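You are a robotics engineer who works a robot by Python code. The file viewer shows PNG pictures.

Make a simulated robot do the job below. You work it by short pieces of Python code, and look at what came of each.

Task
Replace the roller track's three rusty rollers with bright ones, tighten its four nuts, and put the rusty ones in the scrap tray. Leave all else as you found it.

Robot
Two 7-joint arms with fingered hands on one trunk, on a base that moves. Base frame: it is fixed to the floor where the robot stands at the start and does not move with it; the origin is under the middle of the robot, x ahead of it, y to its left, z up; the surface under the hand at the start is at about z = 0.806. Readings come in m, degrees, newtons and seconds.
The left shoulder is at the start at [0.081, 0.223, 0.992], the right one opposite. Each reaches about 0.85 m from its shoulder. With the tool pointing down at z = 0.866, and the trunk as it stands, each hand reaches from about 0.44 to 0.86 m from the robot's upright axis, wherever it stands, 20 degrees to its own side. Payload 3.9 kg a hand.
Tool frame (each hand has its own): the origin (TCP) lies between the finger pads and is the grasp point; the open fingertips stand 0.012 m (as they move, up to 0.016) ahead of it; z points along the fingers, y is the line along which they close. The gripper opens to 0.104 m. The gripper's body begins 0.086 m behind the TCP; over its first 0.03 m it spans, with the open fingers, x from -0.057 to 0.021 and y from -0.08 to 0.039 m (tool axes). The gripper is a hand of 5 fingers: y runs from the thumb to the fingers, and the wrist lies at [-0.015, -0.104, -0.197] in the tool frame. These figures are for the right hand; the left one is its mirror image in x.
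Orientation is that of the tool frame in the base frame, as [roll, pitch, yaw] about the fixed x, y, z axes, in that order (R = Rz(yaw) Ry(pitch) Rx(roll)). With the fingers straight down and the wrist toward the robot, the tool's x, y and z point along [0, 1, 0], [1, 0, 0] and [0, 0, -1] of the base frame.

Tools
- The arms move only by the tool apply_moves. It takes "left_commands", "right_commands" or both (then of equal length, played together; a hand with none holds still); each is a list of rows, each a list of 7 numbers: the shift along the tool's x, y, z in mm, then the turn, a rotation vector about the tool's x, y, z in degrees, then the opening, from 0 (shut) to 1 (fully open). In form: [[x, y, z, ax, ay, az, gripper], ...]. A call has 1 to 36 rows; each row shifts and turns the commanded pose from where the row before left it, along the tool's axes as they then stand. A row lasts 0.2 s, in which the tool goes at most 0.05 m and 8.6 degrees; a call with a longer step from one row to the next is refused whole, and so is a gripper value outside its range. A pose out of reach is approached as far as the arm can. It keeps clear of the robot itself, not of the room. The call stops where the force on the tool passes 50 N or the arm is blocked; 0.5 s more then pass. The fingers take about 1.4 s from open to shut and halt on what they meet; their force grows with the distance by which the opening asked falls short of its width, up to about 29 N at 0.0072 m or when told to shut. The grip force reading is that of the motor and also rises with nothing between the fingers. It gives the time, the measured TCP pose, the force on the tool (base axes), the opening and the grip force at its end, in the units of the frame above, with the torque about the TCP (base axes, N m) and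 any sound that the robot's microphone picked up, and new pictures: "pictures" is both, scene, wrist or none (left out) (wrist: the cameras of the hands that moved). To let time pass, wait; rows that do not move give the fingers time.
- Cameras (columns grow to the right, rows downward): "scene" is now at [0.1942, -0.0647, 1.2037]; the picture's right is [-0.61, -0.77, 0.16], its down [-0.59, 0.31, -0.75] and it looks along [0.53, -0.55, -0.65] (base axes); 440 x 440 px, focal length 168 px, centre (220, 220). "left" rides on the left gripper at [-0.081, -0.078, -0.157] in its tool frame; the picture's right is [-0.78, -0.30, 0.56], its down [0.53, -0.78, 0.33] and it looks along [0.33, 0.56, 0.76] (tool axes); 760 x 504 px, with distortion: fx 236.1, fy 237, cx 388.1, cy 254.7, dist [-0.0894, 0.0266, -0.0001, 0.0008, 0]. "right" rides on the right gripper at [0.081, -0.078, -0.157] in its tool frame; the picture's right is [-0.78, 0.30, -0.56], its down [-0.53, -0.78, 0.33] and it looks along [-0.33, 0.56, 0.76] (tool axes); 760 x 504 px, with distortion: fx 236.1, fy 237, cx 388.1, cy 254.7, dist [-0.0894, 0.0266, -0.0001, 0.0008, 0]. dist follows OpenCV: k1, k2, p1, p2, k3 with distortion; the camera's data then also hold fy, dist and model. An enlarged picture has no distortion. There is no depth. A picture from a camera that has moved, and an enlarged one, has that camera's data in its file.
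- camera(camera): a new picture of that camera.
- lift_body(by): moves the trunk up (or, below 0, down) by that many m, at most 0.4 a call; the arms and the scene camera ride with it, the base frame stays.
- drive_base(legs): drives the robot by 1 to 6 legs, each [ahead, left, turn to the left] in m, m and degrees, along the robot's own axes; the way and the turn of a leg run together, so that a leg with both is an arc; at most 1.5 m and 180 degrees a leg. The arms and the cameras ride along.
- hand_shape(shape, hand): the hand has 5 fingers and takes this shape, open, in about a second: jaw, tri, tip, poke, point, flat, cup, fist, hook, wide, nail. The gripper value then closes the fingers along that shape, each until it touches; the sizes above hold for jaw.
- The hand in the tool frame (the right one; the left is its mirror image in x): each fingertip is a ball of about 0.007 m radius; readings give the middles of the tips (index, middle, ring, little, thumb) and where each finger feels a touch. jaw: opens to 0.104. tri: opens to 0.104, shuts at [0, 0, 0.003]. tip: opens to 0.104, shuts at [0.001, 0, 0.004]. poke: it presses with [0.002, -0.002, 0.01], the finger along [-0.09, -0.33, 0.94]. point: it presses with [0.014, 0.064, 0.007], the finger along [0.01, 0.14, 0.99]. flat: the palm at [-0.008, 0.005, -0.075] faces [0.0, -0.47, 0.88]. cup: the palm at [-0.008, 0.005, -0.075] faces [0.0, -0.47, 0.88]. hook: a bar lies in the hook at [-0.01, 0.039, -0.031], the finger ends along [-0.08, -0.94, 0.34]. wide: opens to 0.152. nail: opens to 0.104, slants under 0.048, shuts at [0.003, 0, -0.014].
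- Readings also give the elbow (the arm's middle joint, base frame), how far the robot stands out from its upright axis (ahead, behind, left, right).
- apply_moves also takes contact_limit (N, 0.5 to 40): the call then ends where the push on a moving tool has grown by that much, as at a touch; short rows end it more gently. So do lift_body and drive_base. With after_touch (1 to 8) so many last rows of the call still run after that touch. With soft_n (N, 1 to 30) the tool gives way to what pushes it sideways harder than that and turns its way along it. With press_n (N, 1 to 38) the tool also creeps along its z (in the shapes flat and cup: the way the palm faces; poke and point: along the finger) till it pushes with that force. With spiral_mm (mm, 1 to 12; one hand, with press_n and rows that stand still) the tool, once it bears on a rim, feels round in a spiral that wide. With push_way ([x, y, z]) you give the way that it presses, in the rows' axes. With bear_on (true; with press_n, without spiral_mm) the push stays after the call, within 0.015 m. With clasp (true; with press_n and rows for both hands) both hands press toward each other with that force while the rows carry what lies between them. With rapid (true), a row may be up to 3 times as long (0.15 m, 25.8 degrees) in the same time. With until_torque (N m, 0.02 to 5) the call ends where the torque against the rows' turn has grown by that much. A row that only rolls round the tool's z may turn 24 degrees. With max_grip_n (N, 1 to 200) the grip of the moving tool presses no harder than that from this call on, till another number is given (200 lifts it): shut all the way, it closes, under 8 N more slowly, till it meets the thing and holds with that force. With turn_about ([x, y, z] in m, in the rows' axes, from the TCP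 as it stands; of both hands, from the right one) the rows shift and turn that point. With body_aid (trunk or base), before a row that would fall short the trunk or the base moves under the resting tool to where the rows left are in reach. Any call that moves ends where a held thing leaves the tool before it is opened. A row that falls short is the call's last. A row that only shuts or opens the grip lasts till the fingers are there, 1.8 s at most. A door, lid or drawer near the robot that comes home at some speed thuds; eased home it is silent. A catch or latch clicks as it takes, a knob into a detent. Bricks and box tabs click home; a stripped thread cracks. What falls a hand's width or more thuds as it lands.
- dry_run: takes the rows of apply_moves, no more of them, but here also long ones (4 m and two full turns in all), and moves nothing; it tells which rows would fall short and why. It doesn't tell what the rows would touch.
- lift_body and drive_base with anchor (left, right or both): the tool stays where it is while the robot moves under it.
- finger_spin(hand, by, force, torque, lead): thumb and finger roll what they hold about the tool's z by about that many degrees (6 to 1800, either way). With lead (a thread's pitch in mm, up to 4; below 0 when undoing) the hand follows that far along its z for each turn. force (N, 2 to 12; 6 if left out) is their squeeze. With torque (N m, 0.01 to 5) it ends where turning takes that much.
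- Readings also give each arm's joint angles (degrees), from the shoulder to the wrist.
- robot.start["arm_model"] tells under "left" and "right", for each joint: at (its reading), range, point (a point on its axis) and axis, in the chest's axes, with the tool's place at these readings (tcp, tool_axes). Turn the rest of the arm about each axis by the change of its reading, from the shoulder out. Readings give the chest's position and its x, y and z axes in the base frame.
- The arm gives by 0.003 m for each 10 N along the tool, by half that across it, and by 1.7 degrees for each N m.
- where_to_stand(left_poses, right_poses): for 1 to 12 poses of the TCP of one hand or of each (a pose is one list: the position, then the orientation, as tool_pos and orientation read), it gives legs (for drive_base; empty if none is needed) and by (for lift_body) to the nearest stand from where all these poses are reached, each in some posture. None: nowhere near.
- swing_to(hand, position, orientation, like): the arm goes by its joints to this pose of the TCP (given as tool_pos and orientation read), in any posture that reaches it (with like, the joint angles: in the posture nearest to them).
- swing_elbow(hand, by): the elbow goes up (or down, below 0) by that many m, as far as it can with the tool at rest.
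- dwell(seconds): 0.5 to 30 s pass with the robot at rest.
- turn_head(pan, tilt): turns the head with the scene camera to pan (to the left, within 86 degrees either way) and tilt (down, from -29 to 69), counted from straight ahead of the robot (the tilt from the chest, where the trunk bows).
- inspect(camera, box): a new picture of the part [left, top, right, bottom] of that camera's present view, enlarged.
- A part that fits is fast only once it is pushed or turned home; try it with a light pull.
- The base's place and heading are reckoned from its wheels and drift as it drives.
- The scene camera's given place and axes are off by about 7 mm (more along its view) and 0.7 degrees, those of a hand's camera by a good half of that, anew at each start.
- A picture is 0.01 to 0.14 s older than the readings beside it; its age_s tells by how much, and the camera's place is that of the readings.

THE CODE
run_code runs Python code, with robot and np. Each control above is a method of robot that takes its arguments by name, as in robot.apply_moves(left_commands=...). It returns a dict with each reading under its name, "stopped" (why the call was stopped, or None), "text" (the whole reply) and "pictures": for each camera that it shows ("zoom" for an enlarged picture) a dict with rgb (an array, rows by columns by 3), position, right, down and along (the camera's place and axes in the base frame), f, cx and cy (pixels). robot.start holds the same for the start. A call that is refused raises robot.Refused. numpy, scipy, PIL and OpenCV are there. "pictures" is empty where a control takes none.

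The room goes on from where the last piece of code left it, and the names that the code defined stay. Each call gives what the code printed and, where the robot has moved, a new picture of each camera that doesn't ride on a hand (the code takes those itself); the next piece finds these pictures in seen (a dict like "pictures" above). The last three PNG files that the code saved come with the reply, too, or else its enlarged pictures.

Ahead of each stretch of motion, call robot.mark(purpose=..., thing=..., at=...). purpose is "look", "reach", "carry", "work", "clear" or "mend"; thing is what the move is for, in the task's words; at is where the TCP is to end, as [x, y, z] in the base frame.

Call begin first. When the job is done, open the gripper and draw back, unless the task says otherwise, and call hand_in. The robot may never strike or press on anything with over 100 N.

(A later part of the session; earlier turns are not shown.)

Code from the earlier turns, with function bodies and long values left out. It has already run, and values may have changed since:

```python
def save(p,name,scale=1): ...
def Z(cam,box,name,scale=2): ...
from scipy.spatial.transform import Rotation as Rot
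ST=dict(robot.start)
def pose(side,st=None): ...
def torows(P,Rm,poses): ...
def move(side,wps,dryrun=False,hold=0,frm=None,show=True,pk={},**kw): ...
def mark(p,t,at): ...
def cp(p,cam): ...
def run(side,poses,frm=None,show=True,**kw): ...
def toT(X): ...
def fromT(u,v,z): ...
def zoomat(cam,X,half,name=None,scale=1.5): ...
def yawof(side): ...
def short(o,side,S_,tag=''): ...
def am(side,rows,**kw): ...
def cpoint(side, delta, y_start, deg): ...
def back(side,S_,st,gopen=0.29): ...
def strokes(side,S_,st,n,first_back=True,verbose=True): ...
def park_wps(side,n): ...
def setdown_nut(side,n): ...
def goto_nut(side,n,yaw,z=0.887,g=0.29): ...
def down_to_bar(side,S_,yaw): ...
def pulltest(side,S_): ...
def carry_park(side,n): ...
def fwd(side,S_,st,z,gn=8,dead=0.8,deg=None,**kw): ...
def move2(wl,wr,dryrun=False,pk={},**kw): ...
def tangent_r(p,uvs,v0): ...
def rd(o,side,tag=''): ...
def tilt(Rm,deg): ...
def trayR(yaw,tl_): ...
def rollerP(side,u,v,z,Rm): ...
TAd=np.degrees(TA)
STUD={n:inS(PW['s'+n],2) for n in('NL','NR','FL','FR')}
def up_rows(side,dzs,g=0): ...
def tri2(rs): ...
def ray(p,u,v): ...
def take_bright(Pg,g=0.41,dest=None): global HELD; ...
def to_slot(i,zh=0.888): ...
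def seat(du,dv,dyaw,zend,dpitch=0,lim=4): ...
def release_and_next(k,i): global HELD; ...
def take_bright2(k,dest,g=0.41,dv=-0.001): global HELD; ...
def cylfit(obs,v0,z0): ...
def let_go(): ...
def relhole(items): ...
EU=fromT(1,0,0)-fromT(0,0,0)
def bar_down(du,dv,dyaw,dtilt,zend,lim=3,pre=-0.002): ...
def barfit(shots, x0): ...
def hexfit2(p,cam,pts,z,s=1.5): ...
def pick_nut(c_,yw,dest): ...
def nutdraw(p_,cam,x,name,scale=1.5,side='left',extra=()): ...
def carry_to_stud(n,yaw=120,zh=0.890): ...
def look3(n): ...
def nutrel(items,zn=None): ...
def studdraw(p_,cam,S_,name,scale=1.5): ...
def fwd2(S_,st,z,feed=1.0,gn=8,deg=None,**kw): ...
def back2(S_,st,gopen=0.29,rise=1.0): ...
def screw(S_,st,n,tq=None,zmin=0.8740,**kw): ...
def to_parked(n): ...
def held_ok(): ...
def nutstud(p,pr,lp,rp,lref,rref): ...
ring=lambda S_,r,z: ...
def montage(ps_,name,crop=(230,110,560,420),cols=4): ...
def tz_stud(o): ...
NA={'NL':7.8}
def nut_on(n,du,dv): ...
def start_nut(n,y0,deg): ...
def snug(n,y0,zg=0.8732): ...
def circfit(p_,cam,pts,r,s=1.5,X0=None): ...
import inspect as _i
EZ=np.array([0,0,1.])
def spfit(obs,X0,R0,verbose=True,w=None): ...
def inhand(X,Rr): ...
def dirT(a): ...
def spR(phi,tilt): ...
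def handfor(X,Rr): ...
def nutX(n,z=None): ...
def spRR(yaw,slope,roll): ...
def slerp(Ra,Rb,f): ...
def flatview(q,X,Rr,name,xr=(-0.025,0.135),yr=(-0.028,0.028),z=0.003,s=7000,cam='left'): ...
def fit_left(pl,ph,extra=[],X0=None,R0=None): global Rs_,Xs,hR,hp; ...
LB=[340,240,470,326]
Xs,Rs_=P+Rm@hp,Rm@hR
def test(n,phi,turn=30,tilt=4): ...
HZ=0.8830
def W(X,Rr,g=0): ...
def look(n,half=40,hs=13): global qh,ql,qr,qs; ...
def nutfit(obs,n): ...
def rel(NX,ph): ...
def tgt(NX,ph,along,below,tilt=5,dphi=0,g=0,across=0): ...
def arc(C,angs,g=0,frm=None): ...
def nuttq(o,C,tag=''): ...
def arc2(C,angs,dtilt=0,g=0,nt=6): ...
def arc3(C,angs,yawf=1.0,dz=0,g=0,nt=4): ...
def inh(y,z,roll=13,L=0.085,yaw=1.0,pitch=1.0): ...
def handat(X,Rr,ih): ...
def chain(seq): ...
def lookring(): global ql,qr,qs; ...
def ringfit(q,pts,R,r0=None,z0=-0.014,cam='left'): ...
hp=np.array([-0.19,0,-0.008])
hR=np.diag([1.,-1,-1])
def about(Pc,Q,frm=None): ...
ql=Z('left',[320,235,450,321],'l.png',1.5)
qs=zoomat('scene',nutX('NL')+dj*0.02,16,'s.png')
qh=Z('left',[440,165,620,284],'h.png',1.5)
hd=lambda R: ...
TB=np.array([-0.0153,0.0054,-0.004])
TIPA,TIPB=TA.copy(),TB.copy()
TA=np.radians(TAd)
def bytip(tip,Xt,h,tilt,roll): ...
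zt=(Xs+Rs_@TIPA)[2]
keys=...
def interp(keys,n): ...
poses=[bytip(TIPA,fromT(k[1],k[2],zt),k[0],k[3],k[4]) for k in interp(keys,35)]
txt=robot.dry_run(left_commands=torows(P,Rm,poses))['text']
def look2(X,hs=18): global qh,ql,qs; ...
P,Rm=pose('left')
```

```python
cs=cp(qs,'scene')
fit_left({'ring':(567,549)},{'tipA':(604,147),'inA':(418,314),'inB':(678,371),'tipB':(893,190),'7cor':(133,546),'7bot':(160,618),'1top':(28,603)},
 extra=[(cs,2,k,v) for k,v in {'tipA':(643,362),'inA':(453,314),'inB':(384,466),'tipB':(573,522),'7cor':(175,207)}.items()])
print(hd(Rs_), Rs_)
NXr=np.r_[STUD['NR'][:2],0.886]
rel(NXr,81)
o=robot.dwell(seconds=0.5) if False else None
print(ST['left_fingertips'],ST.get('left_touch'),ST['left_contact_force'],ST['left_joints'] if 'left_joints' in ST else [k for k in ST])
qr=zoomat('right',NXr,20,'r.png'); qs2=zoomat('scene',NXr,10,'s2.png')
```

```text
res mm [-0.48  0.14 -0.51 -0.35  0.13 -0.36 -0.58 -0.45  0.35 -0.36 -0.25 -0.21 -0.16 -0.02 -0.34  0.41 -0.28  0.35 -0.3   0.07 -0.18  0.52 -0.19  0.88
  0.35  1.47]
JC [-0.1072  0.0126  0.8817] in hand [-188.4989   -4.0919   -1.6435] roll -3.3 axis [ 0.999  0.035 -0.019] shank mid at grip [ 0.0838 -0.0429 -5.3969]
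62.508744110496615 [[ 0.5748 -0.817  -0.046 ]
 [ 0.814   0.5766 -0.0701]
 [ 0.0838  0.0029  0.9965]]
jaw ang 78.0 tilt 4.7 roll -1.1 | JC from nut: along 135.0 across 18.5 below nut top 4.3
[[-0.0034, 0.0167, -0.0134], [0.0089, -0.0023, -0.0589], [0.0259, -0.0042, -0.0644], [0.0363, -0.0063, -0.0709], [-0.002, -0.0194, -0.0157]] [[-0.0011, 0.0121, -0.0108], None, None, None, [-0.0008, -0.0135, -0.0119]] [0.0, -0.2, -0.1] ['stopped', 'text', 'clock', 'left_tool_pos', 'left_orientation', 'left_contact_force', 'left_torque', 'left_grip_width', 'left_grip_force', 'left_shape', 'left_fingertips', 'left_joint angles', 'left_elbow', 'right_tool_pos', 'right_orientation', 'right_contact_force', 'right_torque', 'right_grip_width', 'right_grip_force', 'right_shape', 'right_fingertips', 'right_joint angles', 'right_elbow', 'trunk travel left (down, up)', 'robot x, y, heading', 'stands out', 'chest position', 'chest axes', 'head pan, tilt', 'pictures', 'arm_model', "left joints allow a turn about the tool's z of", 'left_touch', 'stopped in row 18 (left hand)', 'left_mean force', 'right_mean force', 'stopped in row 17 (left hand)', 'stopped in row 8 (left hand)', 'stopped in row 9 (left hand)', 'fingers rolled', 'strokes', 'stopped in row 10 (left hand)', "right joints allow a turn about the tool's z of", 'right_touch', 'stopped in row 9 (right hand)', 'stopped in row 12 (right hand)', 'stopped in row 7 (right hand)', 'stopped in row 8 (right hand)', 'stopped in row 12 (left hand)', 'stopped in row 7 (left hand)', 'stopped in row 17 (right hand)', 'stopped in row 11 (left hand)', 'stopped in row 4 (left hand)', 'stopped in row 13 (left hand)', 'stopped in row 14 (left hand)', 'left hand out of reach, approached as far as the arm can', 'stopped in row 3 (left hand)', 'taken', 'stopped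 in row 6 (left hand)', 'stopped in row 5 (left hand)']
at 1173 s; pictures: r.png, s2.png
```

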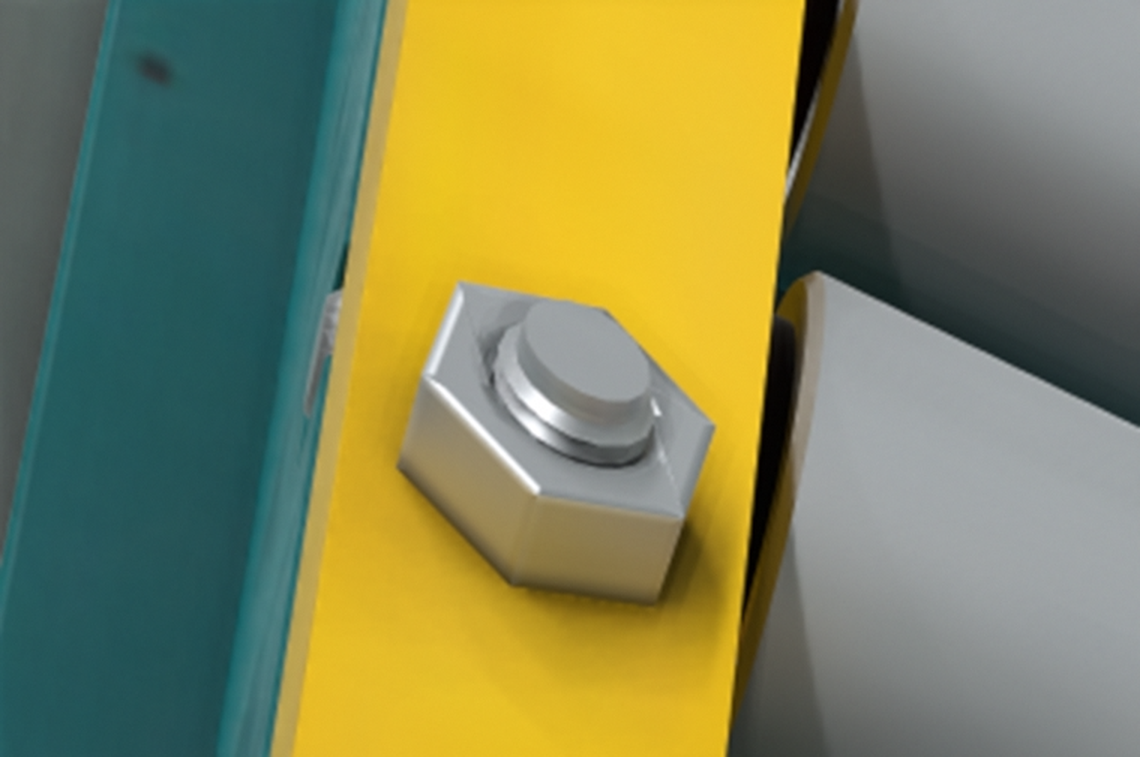

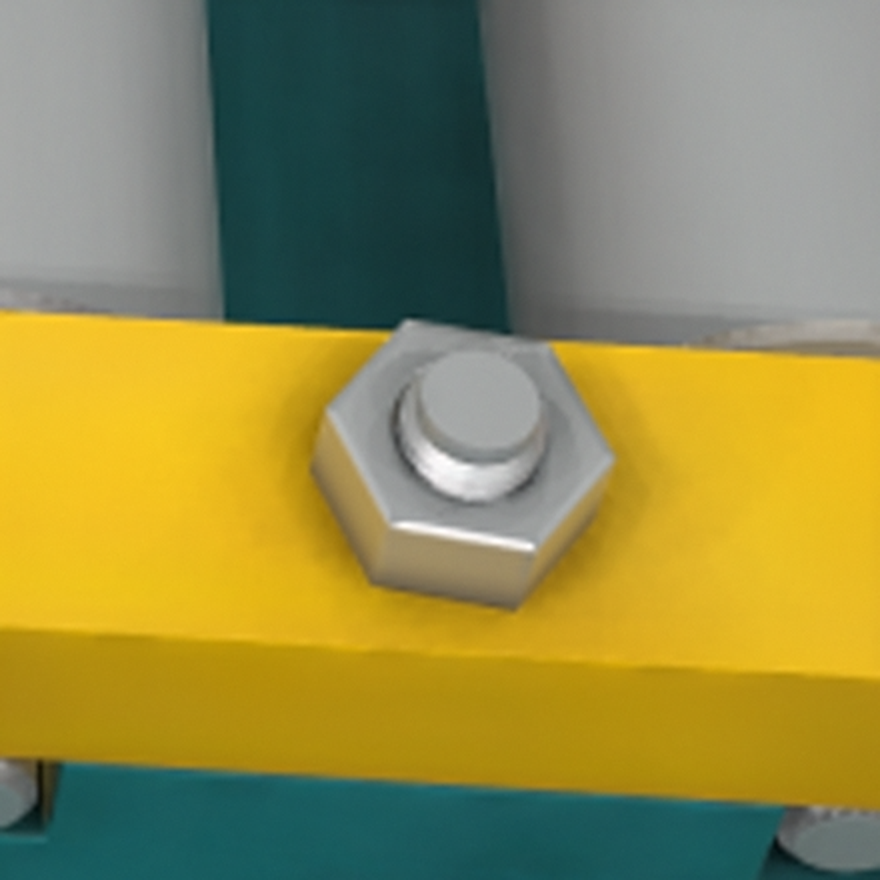

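```python
S6=[(405,321),(327,410),(391,525),(535,548),(614,459),(549,340)]
R6=[(714,426),(603,308),(460,283),(424,374),(537,491),(681,517)]
NX,an=nutfit([(cp(qs2,'scene'),2,S6),(cp(qr,'right'),1.5,R6)],'NR')
nutfit([(cp(qs2,'scene'),2,S6)],'NR'); nutfit([(cp(qr,'right'),1.5,R6)],'NR')
print(toT(STUD['NR']))
print(ST['left_joint angles'],ST['left_elbow'],toT(np.array(ST['left_elbow'])),yawof('left'))
```

```text
nut [-0.1102 -0.1248  0.8859] ang 22.3 mod 22.3 r 9.64 rms 0.37
nut [-0.1097 -0.1247  0.886 ] ang 22.5 mod 22.5 r 9.69 rms 0.1
nut [-0.1105 -0.1253  0.886 ] ang 22.0 mod 22.0 r 9.59 rms 0.08
[-0.11   -0.1236  0.8897]
[122.5, 70.5, -92.5, 123.5, 80.6, -64.9, 30.2] [0.2262, -0.0674, 1.0332] [-0.3202  0.4626  1.0332] 64.43685708717555
at 1173 s; pictures: none, as the robot has not moved
```

```python
PH=82.3
w=tgt(NX,PH,24,4.6,tilt=2.5)
mark('carry','spanner',w[0])
o=move('left',[w],show=False,pk=dict(step=0.014,astep=2),contact_limit=5) if False else move('left',[w],show=False,pk=dict(step=0.014,astep=2))
rd(o,'left')
P,Rm=pose('left'); X=P+Rm@hp
look2((X+NX)/2,hs=16); qr=zoomat('right',(X+NX)/2,34,'r.png')
```

```text
t 1174.9 T [-0.0347  0.0734  0.8838] rpy [177.3, -1.6, 60.9] F [-0.5, -0.1, 0.0] Tq [-0.04, 0.0, -0.01] w 0.0185 gf 8.9 
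    tips [[-1.6, 16.5, -13.0], [8.9, -2.3, -58.9], [-0.7, -18.3, -15.3]] touch [[-0.0006, 0.0121, -0.0108], None, None, None, [0.0007, -0.0123, -0.0108]]  {}
at 1175 s; pictures: scene, h.png, s.png, r.png
```

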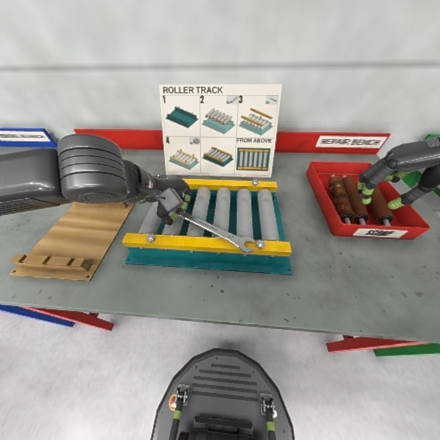

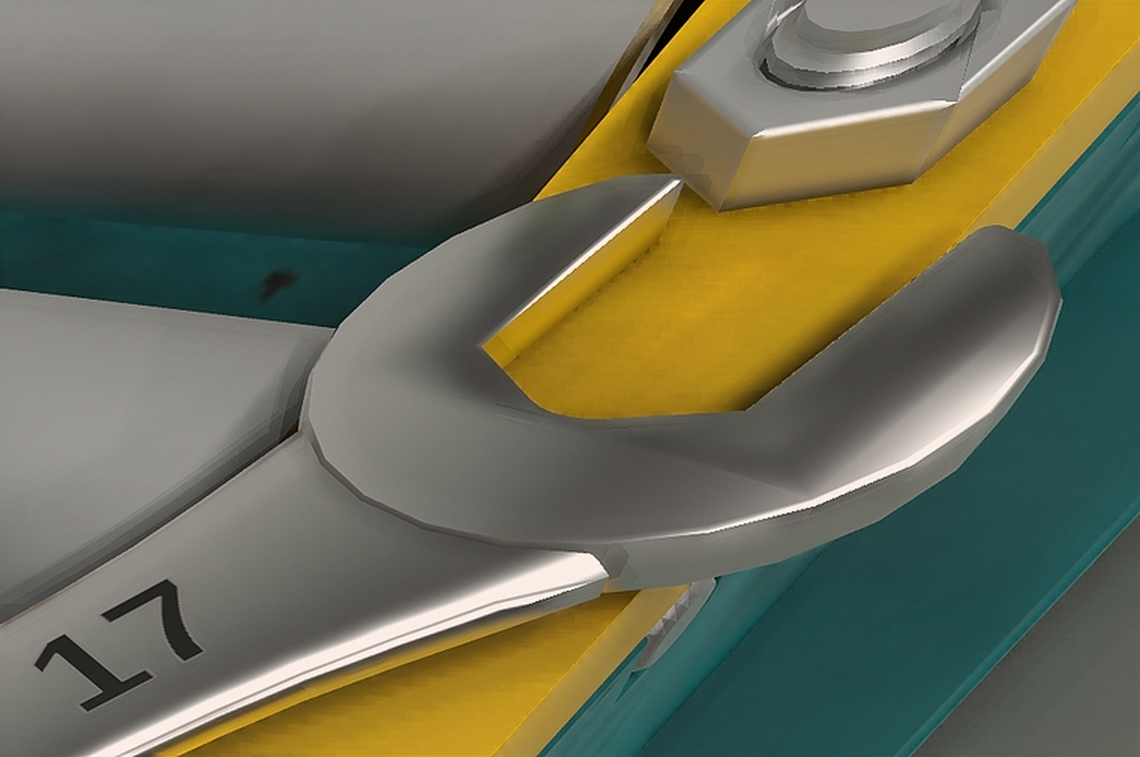

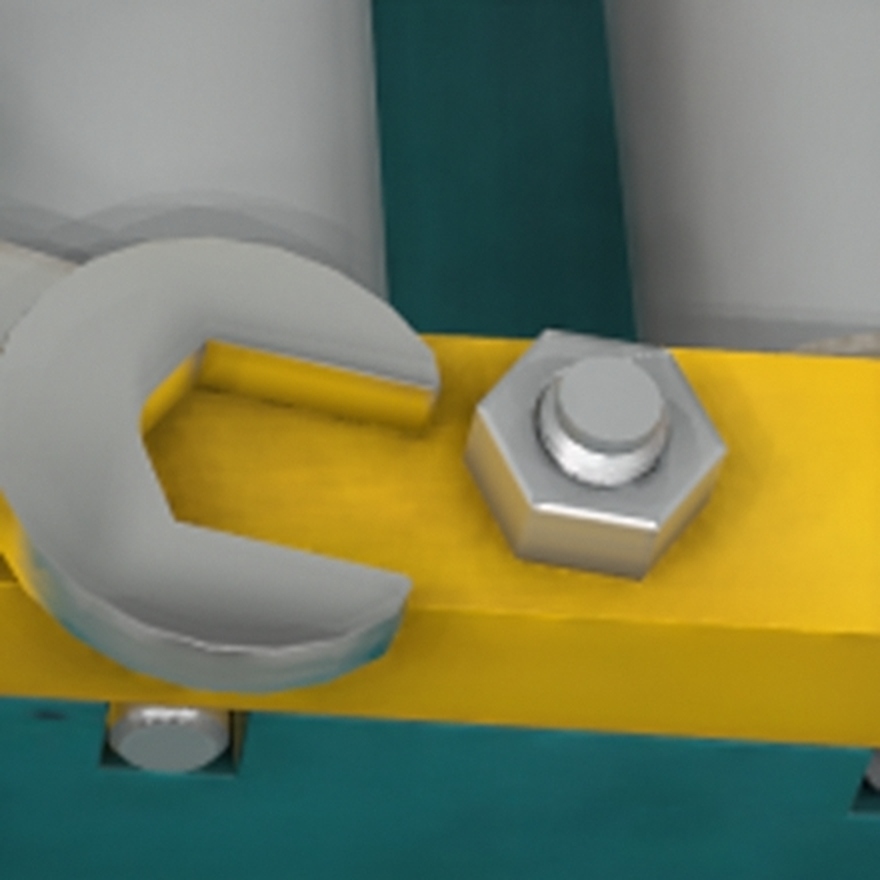

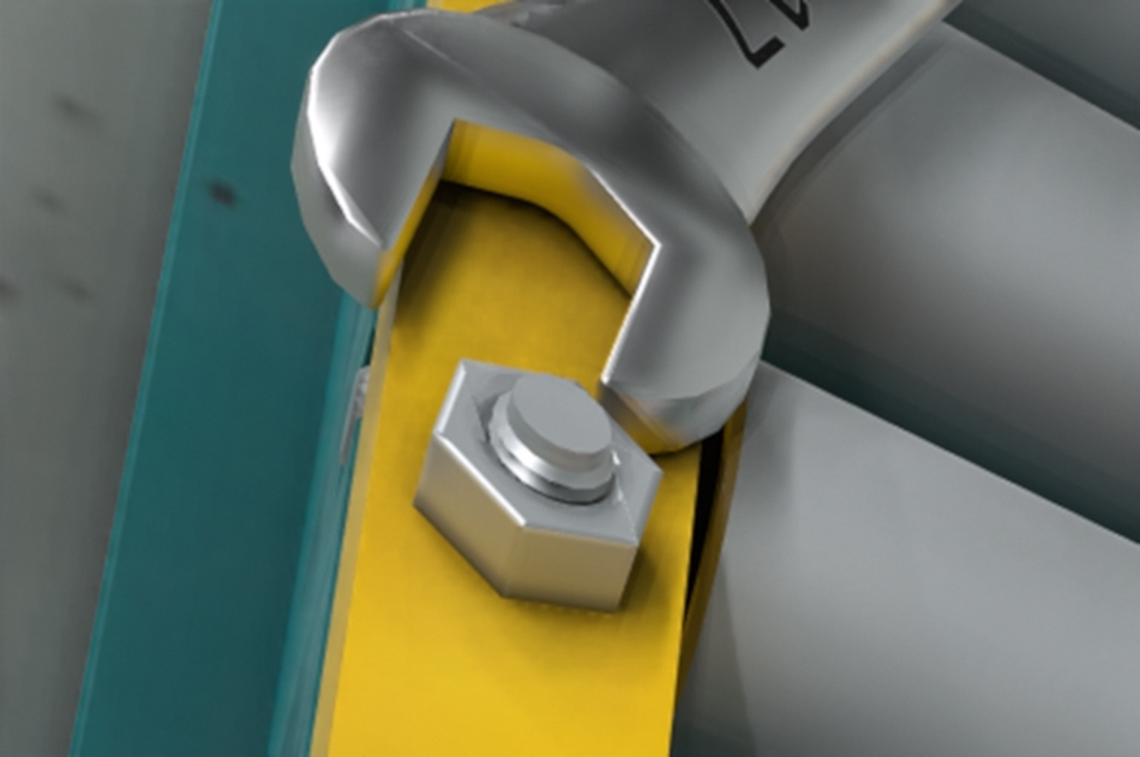

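View /l.png

```text
The path /l.png does not exist. Please provide a valid path.
```

```python
save(ql,'l.png',1.5)
```

```text
at 1175 s; pictures: l.png
```

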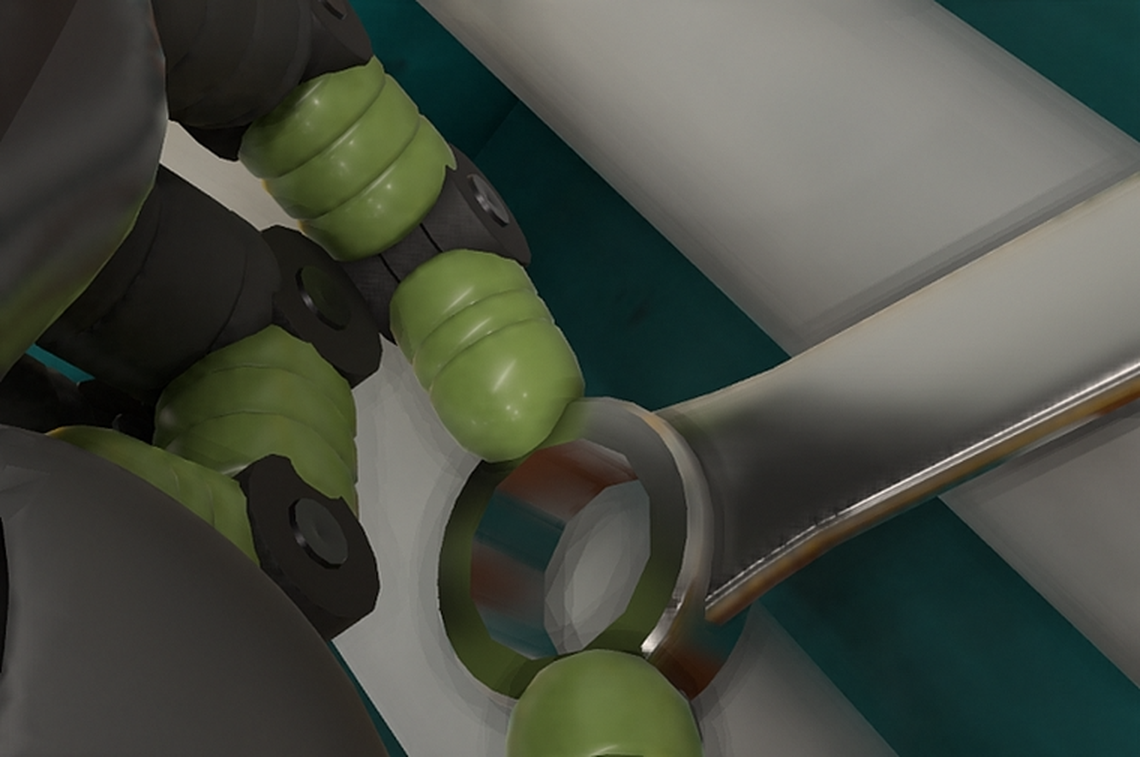

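```python
cs=cp(qs,'scene'); cr=cp(qr,'right'); ch=cp(qh,'left')
S6=[(545,330),(477,407),(534,506),(657,525),(728,448),(668,349)]
R6=[(661,471),None,(463,360),(434,434),(523,525),(639,545)]
L6=[(675,72),(751,137),(952,101),None,None,None]
NX,an=nutfit([(cs,2,S6),(cr,1.5,R6),(ch,1.5,L6)],'NR')
fit_left({'ring':(561,548)},{'tipA':(682,181),'inA':(481,346),'inB':(746,410),'tipB':(984,227),'7cor':(170,579),'7bot':(203,652),'1top':(58,631)},
 extra=[(cs,2,k,v) for k,v in {'tipA':(436,390),'inA':(207,340),'inB':(175,520),'tipB':(411,579)}.items()]+[(cr,1.5,k,v) for k,v in {'tipA':(602,382),'inA':(659,244),'inB':(455,120),'tipB':(384,250)}.items()])
rel(NX,an+60)
```

```text
nut [-0.11   -0.1244  0.8854] ang 21.9 mod 21.9 r 9.69 rms 0.49
res mm [-1.33  0.69 -0.12 -0.98 -0.16 -0.16  0.15 -0.18  1.54 -0.45 -0.43  0.07 -1.45  0.51 -0.51  1.18 -0.    0.65 -0.15  0.67 -0.09  0.87 -0.28  0.96
  0.66  0.6   0.18  0.54  0.38  0.32  0.59  0.14]
JC [-0.1132 -0.0972  0.8816] in hand [-187.4424  -10.8268   -3.5447] roll -4.9 axis [ 0.997  0.072 -0.012] shank mid at grip [ 0.1761  0.1658 -5.9794]
jaw ang 80.0 tilt 3.0 roll 1.6 | JC from nut: along 26.5 across 7.0 below nut top 3.8
at 1175 s; pictures: none, as the robot has not moved
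```

```python
PH=82.1
w=tgt(NX,PH,22.5,4.0,tilt=2.5)
mark('carry','spanner',w[0])
o=move('left',[w],show=False,pk=dict(step=0.003,astep=0.8,n=5))
rd(o,'left')
P,Rm=pose('left'); X=P+Rm@hp
look2((X+NX)/2,hs=16); qr=zoomat('right',(X+NX)/2,34,'r.png')
```

```text
t 1176.1 T [-0.034   0.0713  0.8833] rpy [175.5, -1.1, 62.9] F [-0.1, -0.2, -1.6] Tq [-0.01, 0.01, -0.04] w 0.0185 gf 8.8 
    tips [[-1.6, 16.5, -13.0], [8.9, -2.3, -58.9], [-0.7, -18.3, -15.3]] touch [[0.0004, 0.0129, -0.0108], None, None, None, [0.0008, -0.0126, -0.0095]]  {}
at 1176 s; pictures: scene, h.png, s.png, r.png
```

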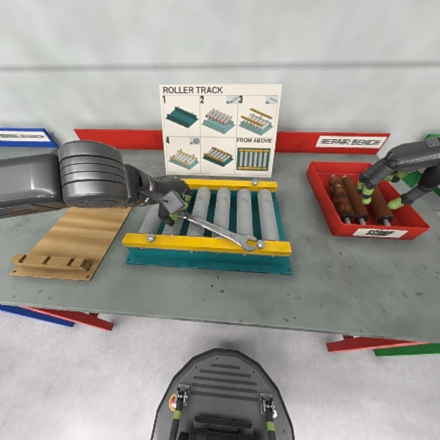

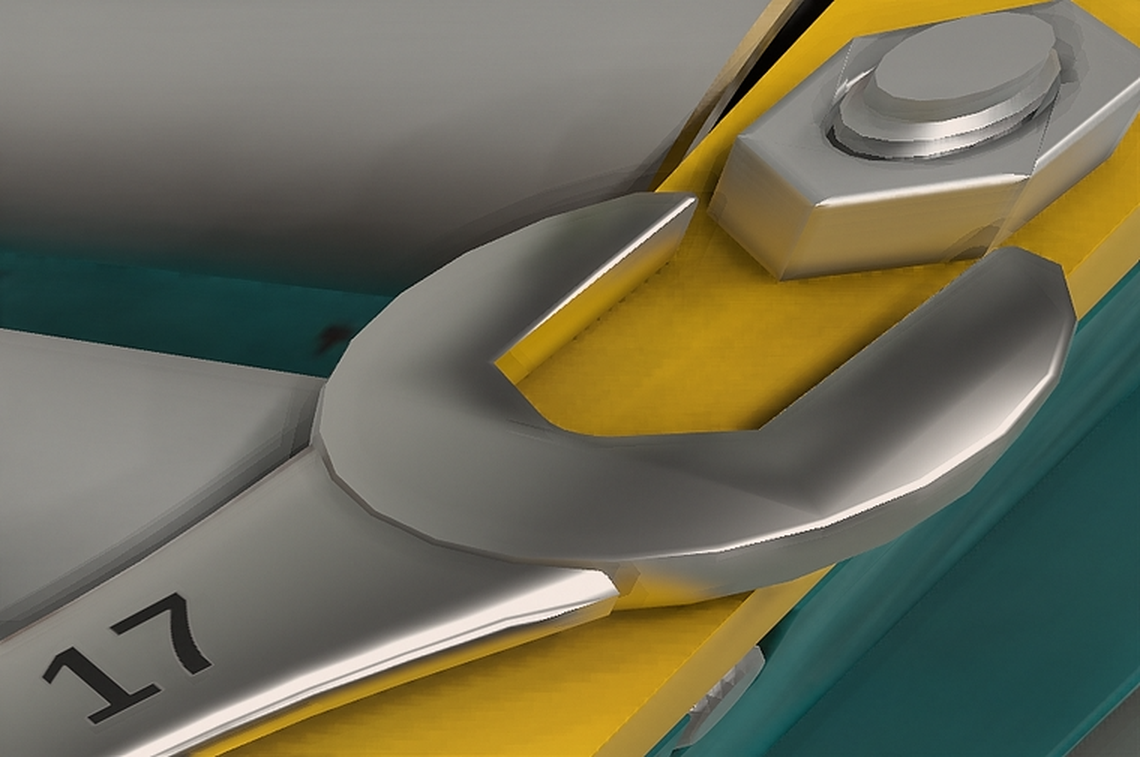

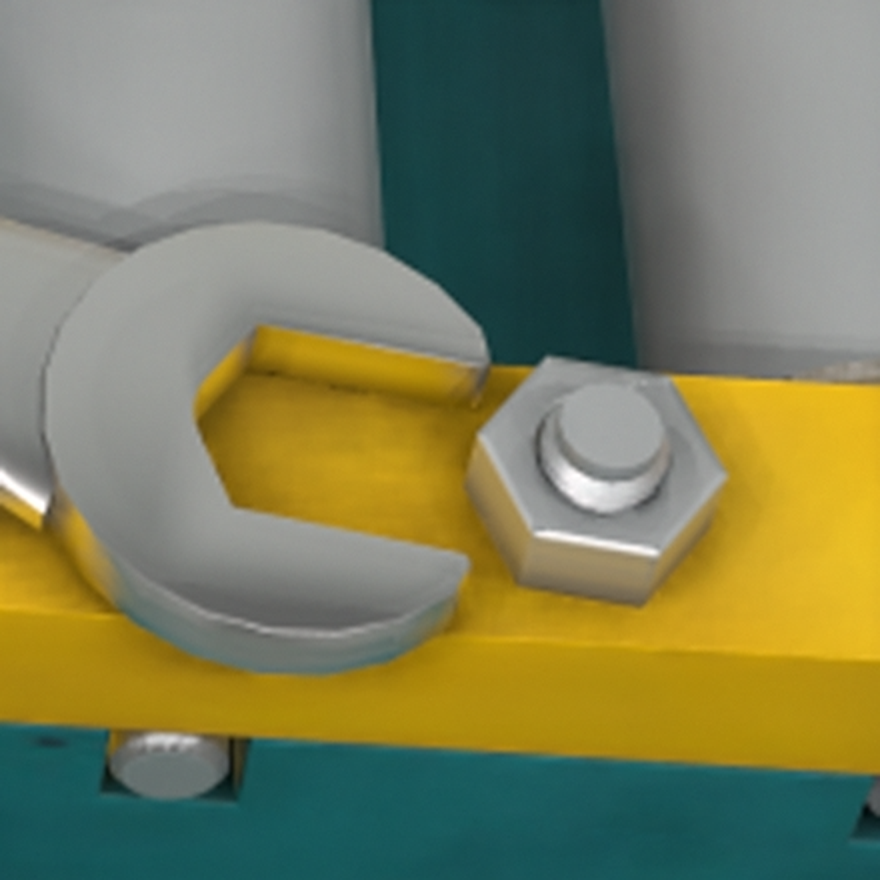

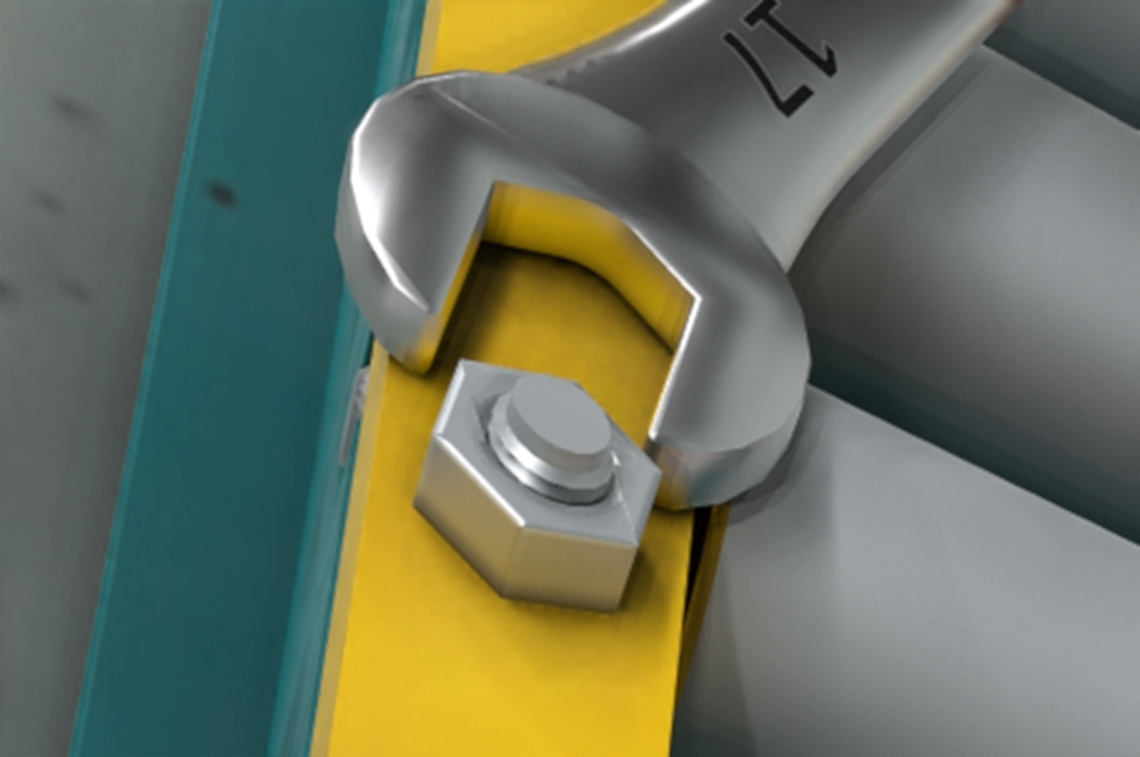

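```python
cs=cp(qs,'scene'); cr=cp(qr,'right'); ch=cp(qh,'left')
S6=[(547,356),(477,434),(534,533),(657,552),(729,475),(670,376)]
R6=[(661,471),None,(463,360),(434,434),(523,525),(639,545)]
L6=[(738,136),(815,205),(1030,176),None,None,(853,40)]
NX,an=nutfit([(cs,2,S6),(cr,1.5,R6),(ch,1.5,L6)],'NR')
fit_left({'ring':(559,550)},{'tipA':(697,198),'inA':(495,362),'inB':(759,429),'tipB':(1000,247),'7cor':(179,593),'7bot':(211,666),'1top':(67,645)},
 extra=[(cs,2,k,v) for k,v in {'tipA':(487,367),'inA':(258,325),'inB':(233,506),'tipB':(466,554)}.items()]+[(cr,1.5,k,v) for k,v in {'tipA':(650,438),'inA':(699,297),'inB':(495,182),'tipB':(431,313)}.items()])
rel(NX,an+60); save(ql,'l.png',1.5)
```

```text
nut [-0.1109 -0.125   0.886 ] ang 23.2 mod 23.2 r 9.59 rms 0.75
res mm [-0.48  0.4  -0.83 -0.9  -0.62 -0.36 -0.32 -0.53  0.46 -0.44 -0.19 -0.38 -1.12  0.04 -0.28  0.6   0.28  1.15  0.1   1.15  0.26  1.45  0.37  1.79
  0.24  0.02 -0.3  -0.14 -0.31 -0.35  0.08 -0.11]
JC [-0.1097 -0.1019  0.882 ] in hand [-188.54    -13.7103   -3.4449] roll -5.2 axis [ 0.997  0.075 -0.016] shank mid at grip [ 0.1831 -2.0095 -6.764 ]
jaw ang 81.8 tilt 2.5 roll 0.1 | JC from nut: along 23.0 across 1.6 below nut top 3.9
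at 1176 s; pictures: l.png
```

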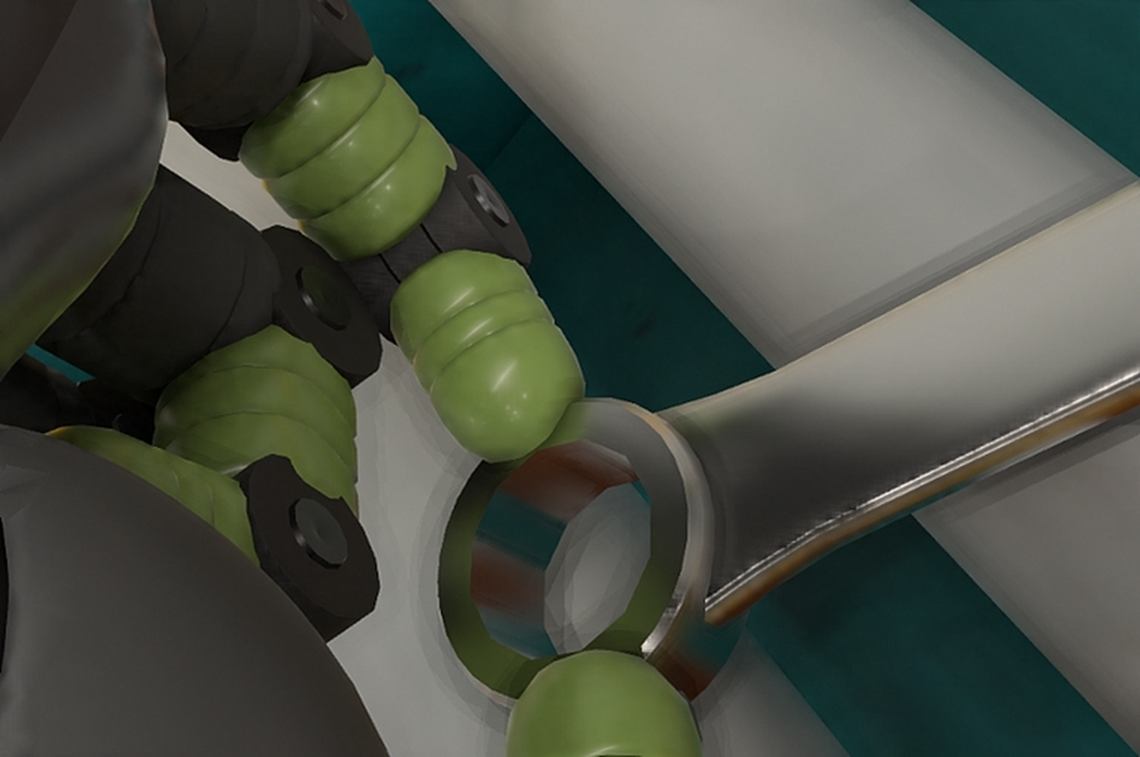

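```python
PH=82.8
poses=[tgt(NX,PH,a,4.0,tilt=2.5,across=c) for a,c in [(21.5,0.4),(19.5,-0.6),(17,-0.8),(14.5,-0.6),(12,-0.3),(9,0),(6,0),(3,0),(1,0),(-0.5,0),(-1.5,0)]]
mark('work','near-right nut',poses[-1][0])
o=run('left',poses,show=False,contact_limit=4)
rd(o,'left'); print(toT(poses[-1][0]))
P,Rm=pose('left'); X=P+Rm@hp
look2(NX,hs=14); qr=zoomat('right',NX,34,'r.png')
```

```text
t 1179.1 T [-0.0374  0.0498  0.8838] rpy [175.6, -1.0, 63.9] F [1.5, 2.2, 0.1] Tq [0.0, 0.05, -0.05] w 0.0186 gf 9.1 
    tips [[-1.6, 16.5, -13.0], [8.9, -2.3, -58.9], [-2.1, -17.7, -15.0]] touch [[-0.0006, 0.0118, -0.0116], None, None, None, [-0.0005, -0.0132, -0.0111]] stopped in row 11 (left hand): the force on the tool changed by as much as was asked; the  {}
[-0.0383  0.048   0.8834]
at 1179 s; pictures: scene, h.png, s.png, r.png
```

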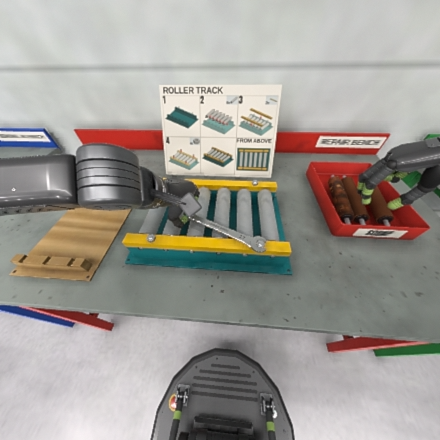

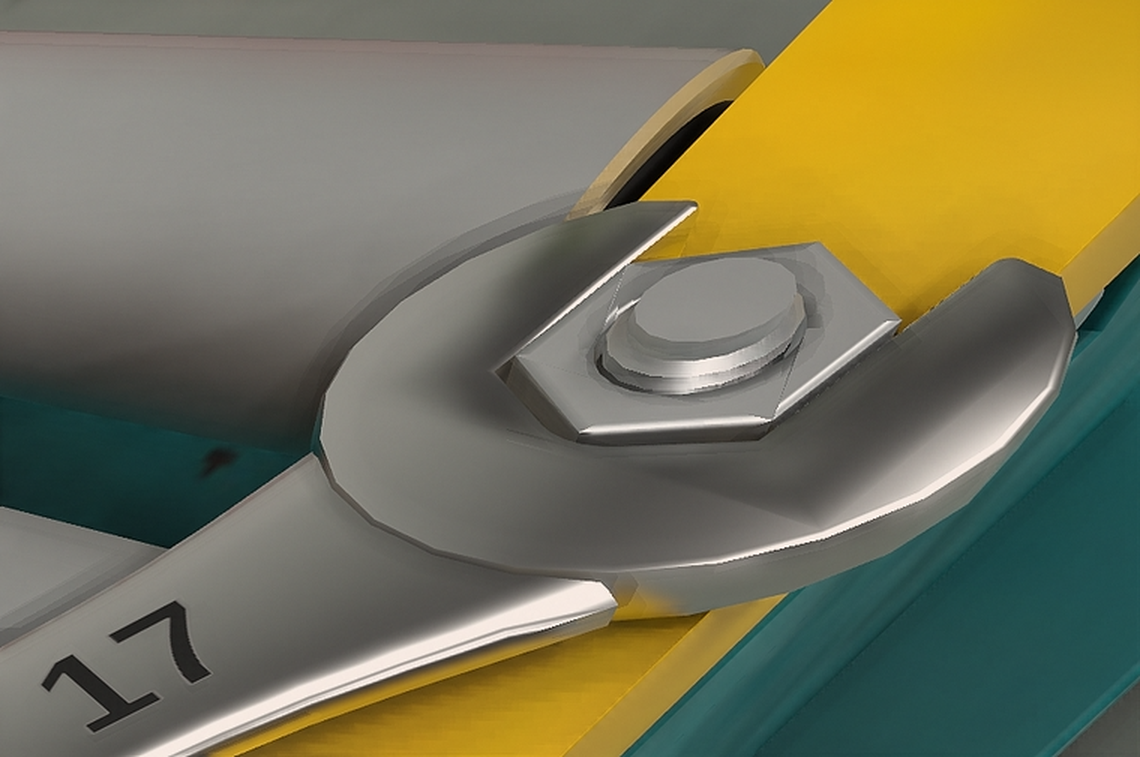

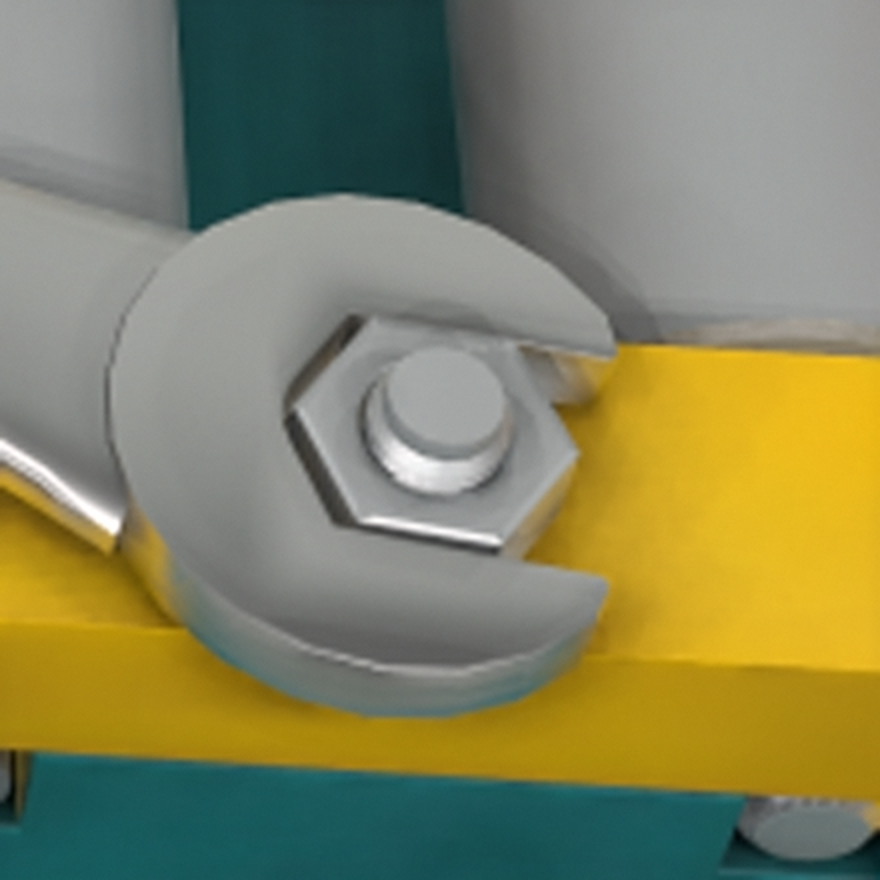

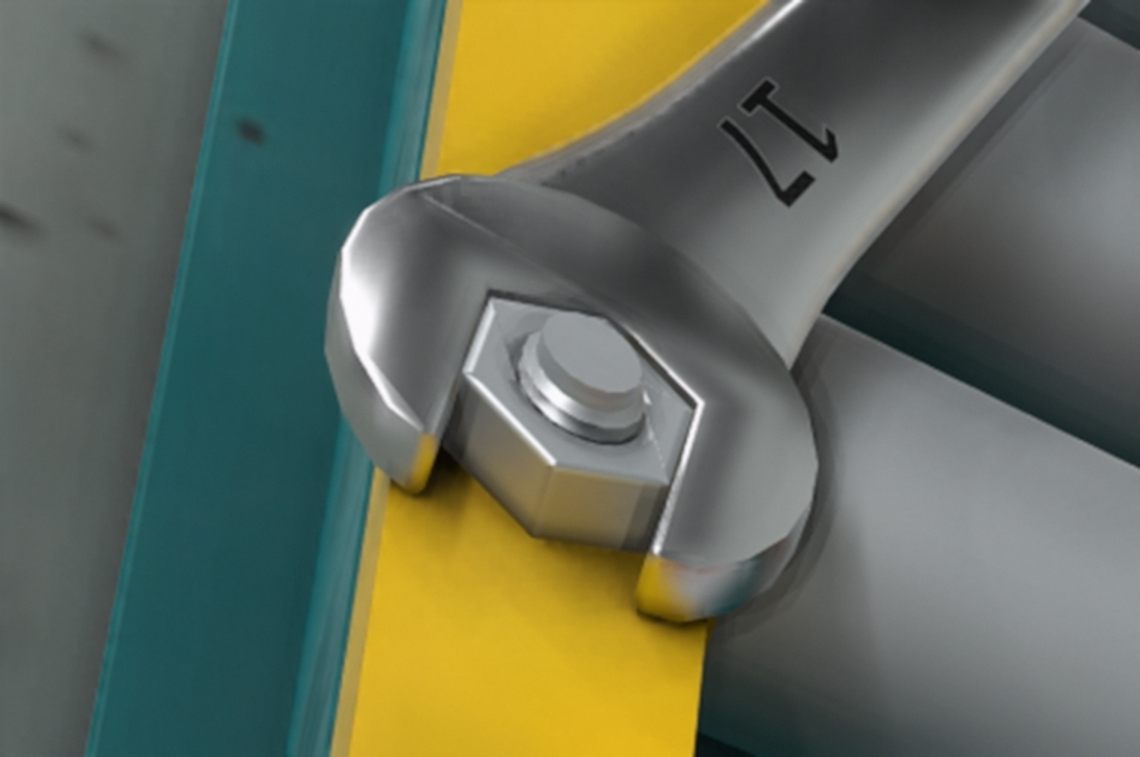

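```python
P,Rm=pose('left')
mark('reach','spanner',P-[0,0,0.014])
Xs,Rs_=P+Rm@hp,Rm@hR
ax=np.cross(Rs_[:,0],EZ); ax/=np.linalg.norm(ax)
back=dirT(67)*0.0006
poses=[]
for d in (0.8,1.8,2.6,3.0):
    a,b=about(NX-[0,0,0.005],Rot.from_rotvec(-ax*np.radians(d)).as_matrix()); poses.append((a+back,b,0))
print([toT(p[0]) for p in poses])
o=run('left',poses,show=False,contact_limit=3); rd(o,'left')
lookring()
```

```text
[array([-0.0372,  0.0504,  0.8812]), array([-0.0372,  0.0503,  0.8778]), array([-0.0372,  0.0503,  0.8752]), array([-0.0373,  0.0502,  0.8739])]
 t 1180.2 T [-0.0401  0.0499  0.8734] rpy [175.6, 1.6, 64.2] F [0.6, 1.0, -0.6] Tq [0.0, 0.0, -0.03] w 0.0186 gf 8.7 
    tips [[-1.6, 16.5, -13.0], [8.9, -2.3, -58.9], [-2.1, -17.7, -15.0]] touch [[-0.001, 0.0121, -0.0112], None, None, None, [-0.0005, -0.0127, -0.0113]]  {}
at 1180 s; pictures: scene, l.png, s.png, r.png
```

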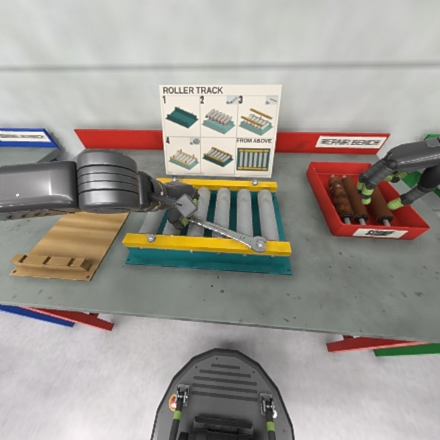

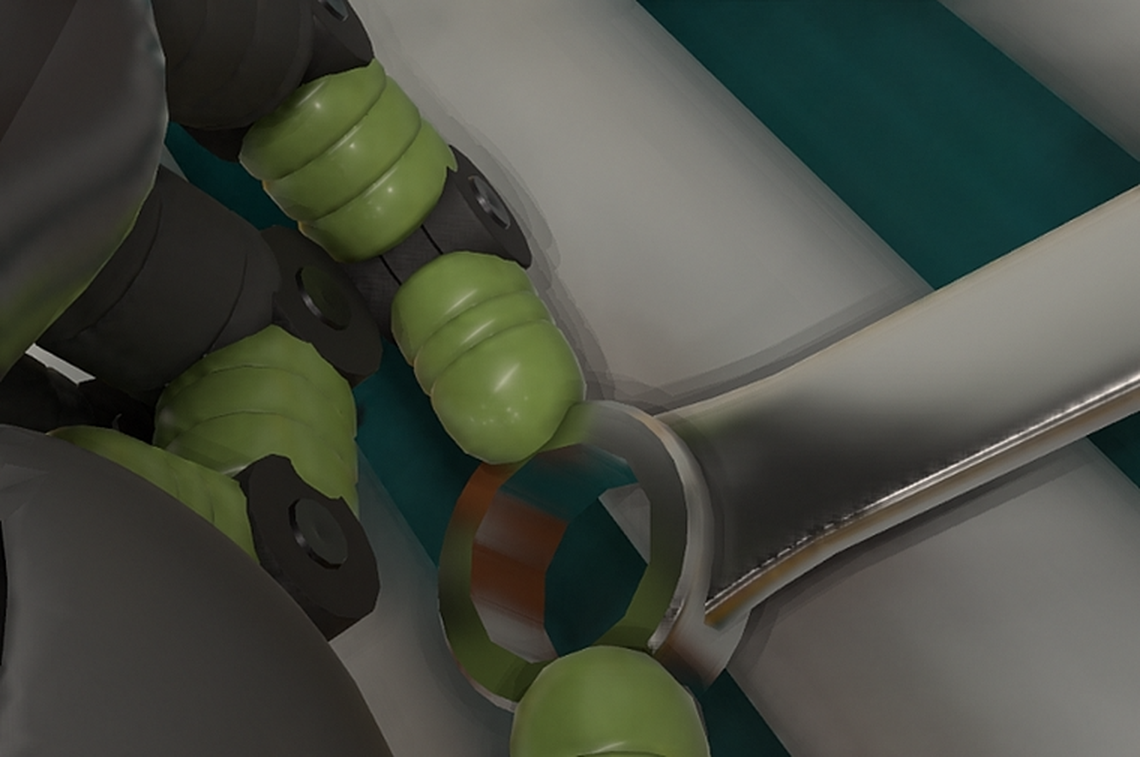

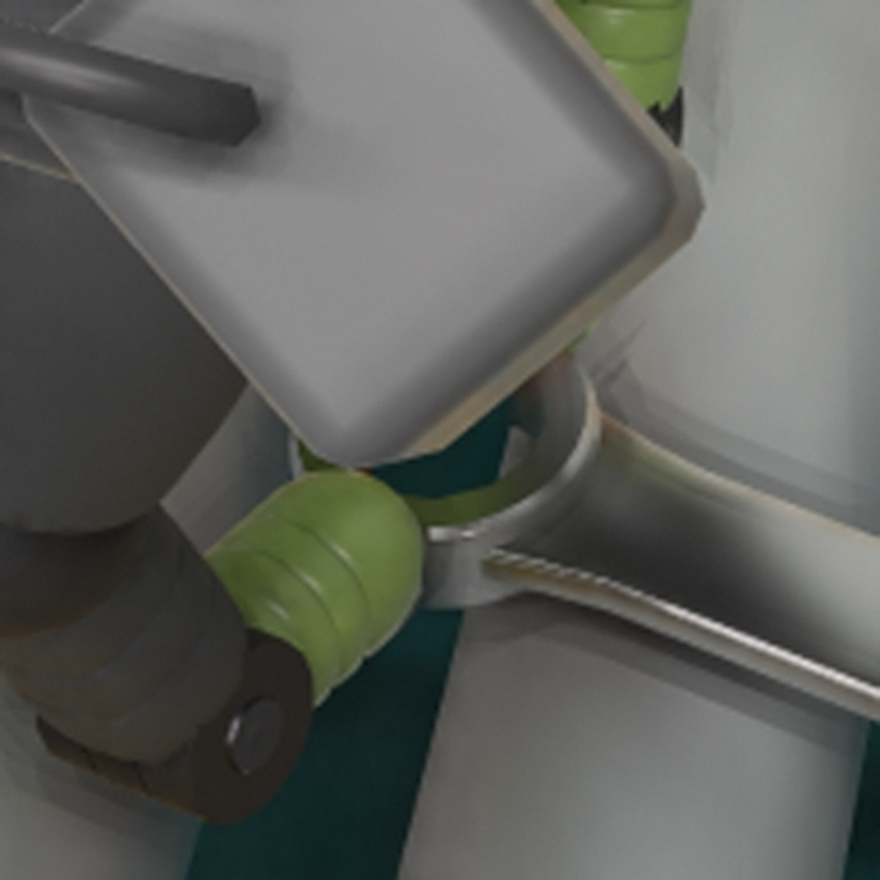

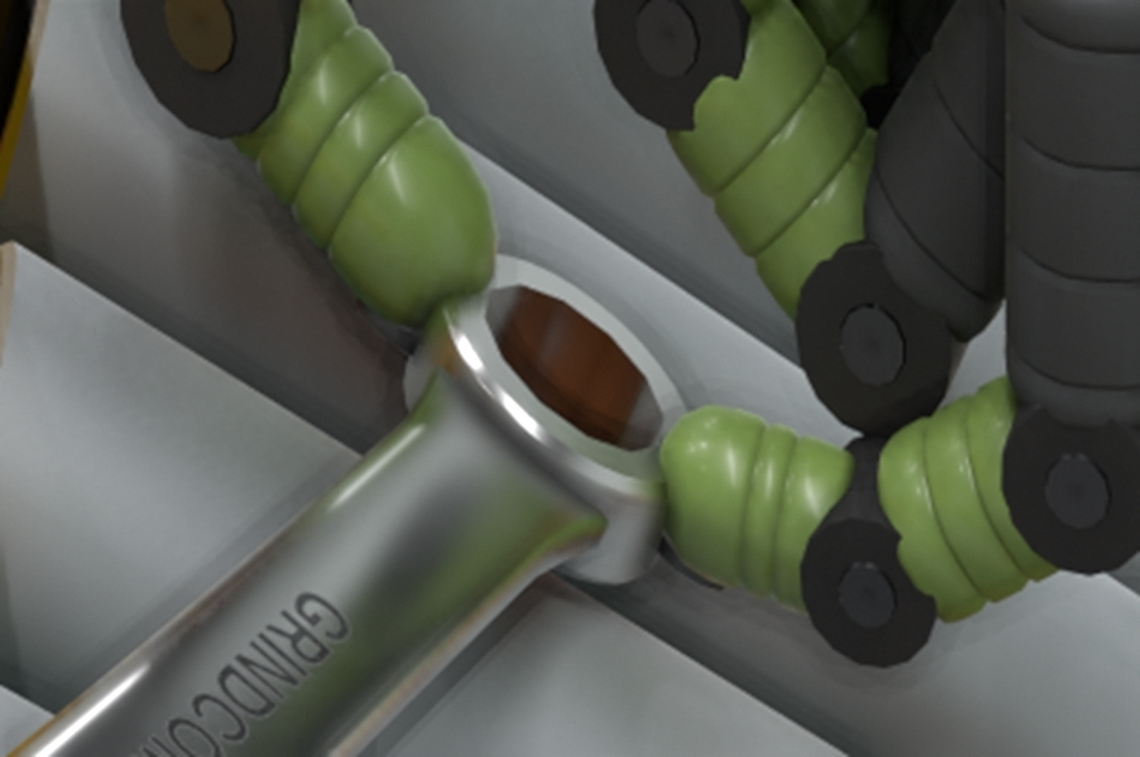

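```python
P,Rm=pose('left')
mark('reach','spanner',P-[0,0,0.0045])
o=am('left',[[0,0,0,0,0,0,0.33]]); rd(o,'left','open')
o=am('left',up_rows('left',[-1.5,-1.5,-1.5],g=0.33),contact_limit=3); rd(o,'left','down')
lookring()
```

```text
open t 1181.8 T [-0.0402  0.05    0.8731] rpy [175.8, 1.4, 64.2] F [0.13, 0.23, -0.03] Tq [-0.03, 0.03, -0.01] w 0.0344 gf 0.1 
    tips [[-2.4, 24.9, -13.1], [9.1, -4.4, -47.3], [-2.0, -25.5, -15.5]] touch None  {}
down t 1183.1 T [-0.0377  0.0507  0.8678] rpy [175.9, 1.5, 64.2] F [0.8, 0.0, -0.3] Tq [0.01, 0.01, 0.01] w 0.0344 gf 0.0 
    tips [[-2.4, 24.9, -13.1], [9.0, -4.4, -46.9], [-2.0, -25.5, -15.5]] touch None  {}
at 1183 s; pictures: scene, l.png, s.png, r.png
```

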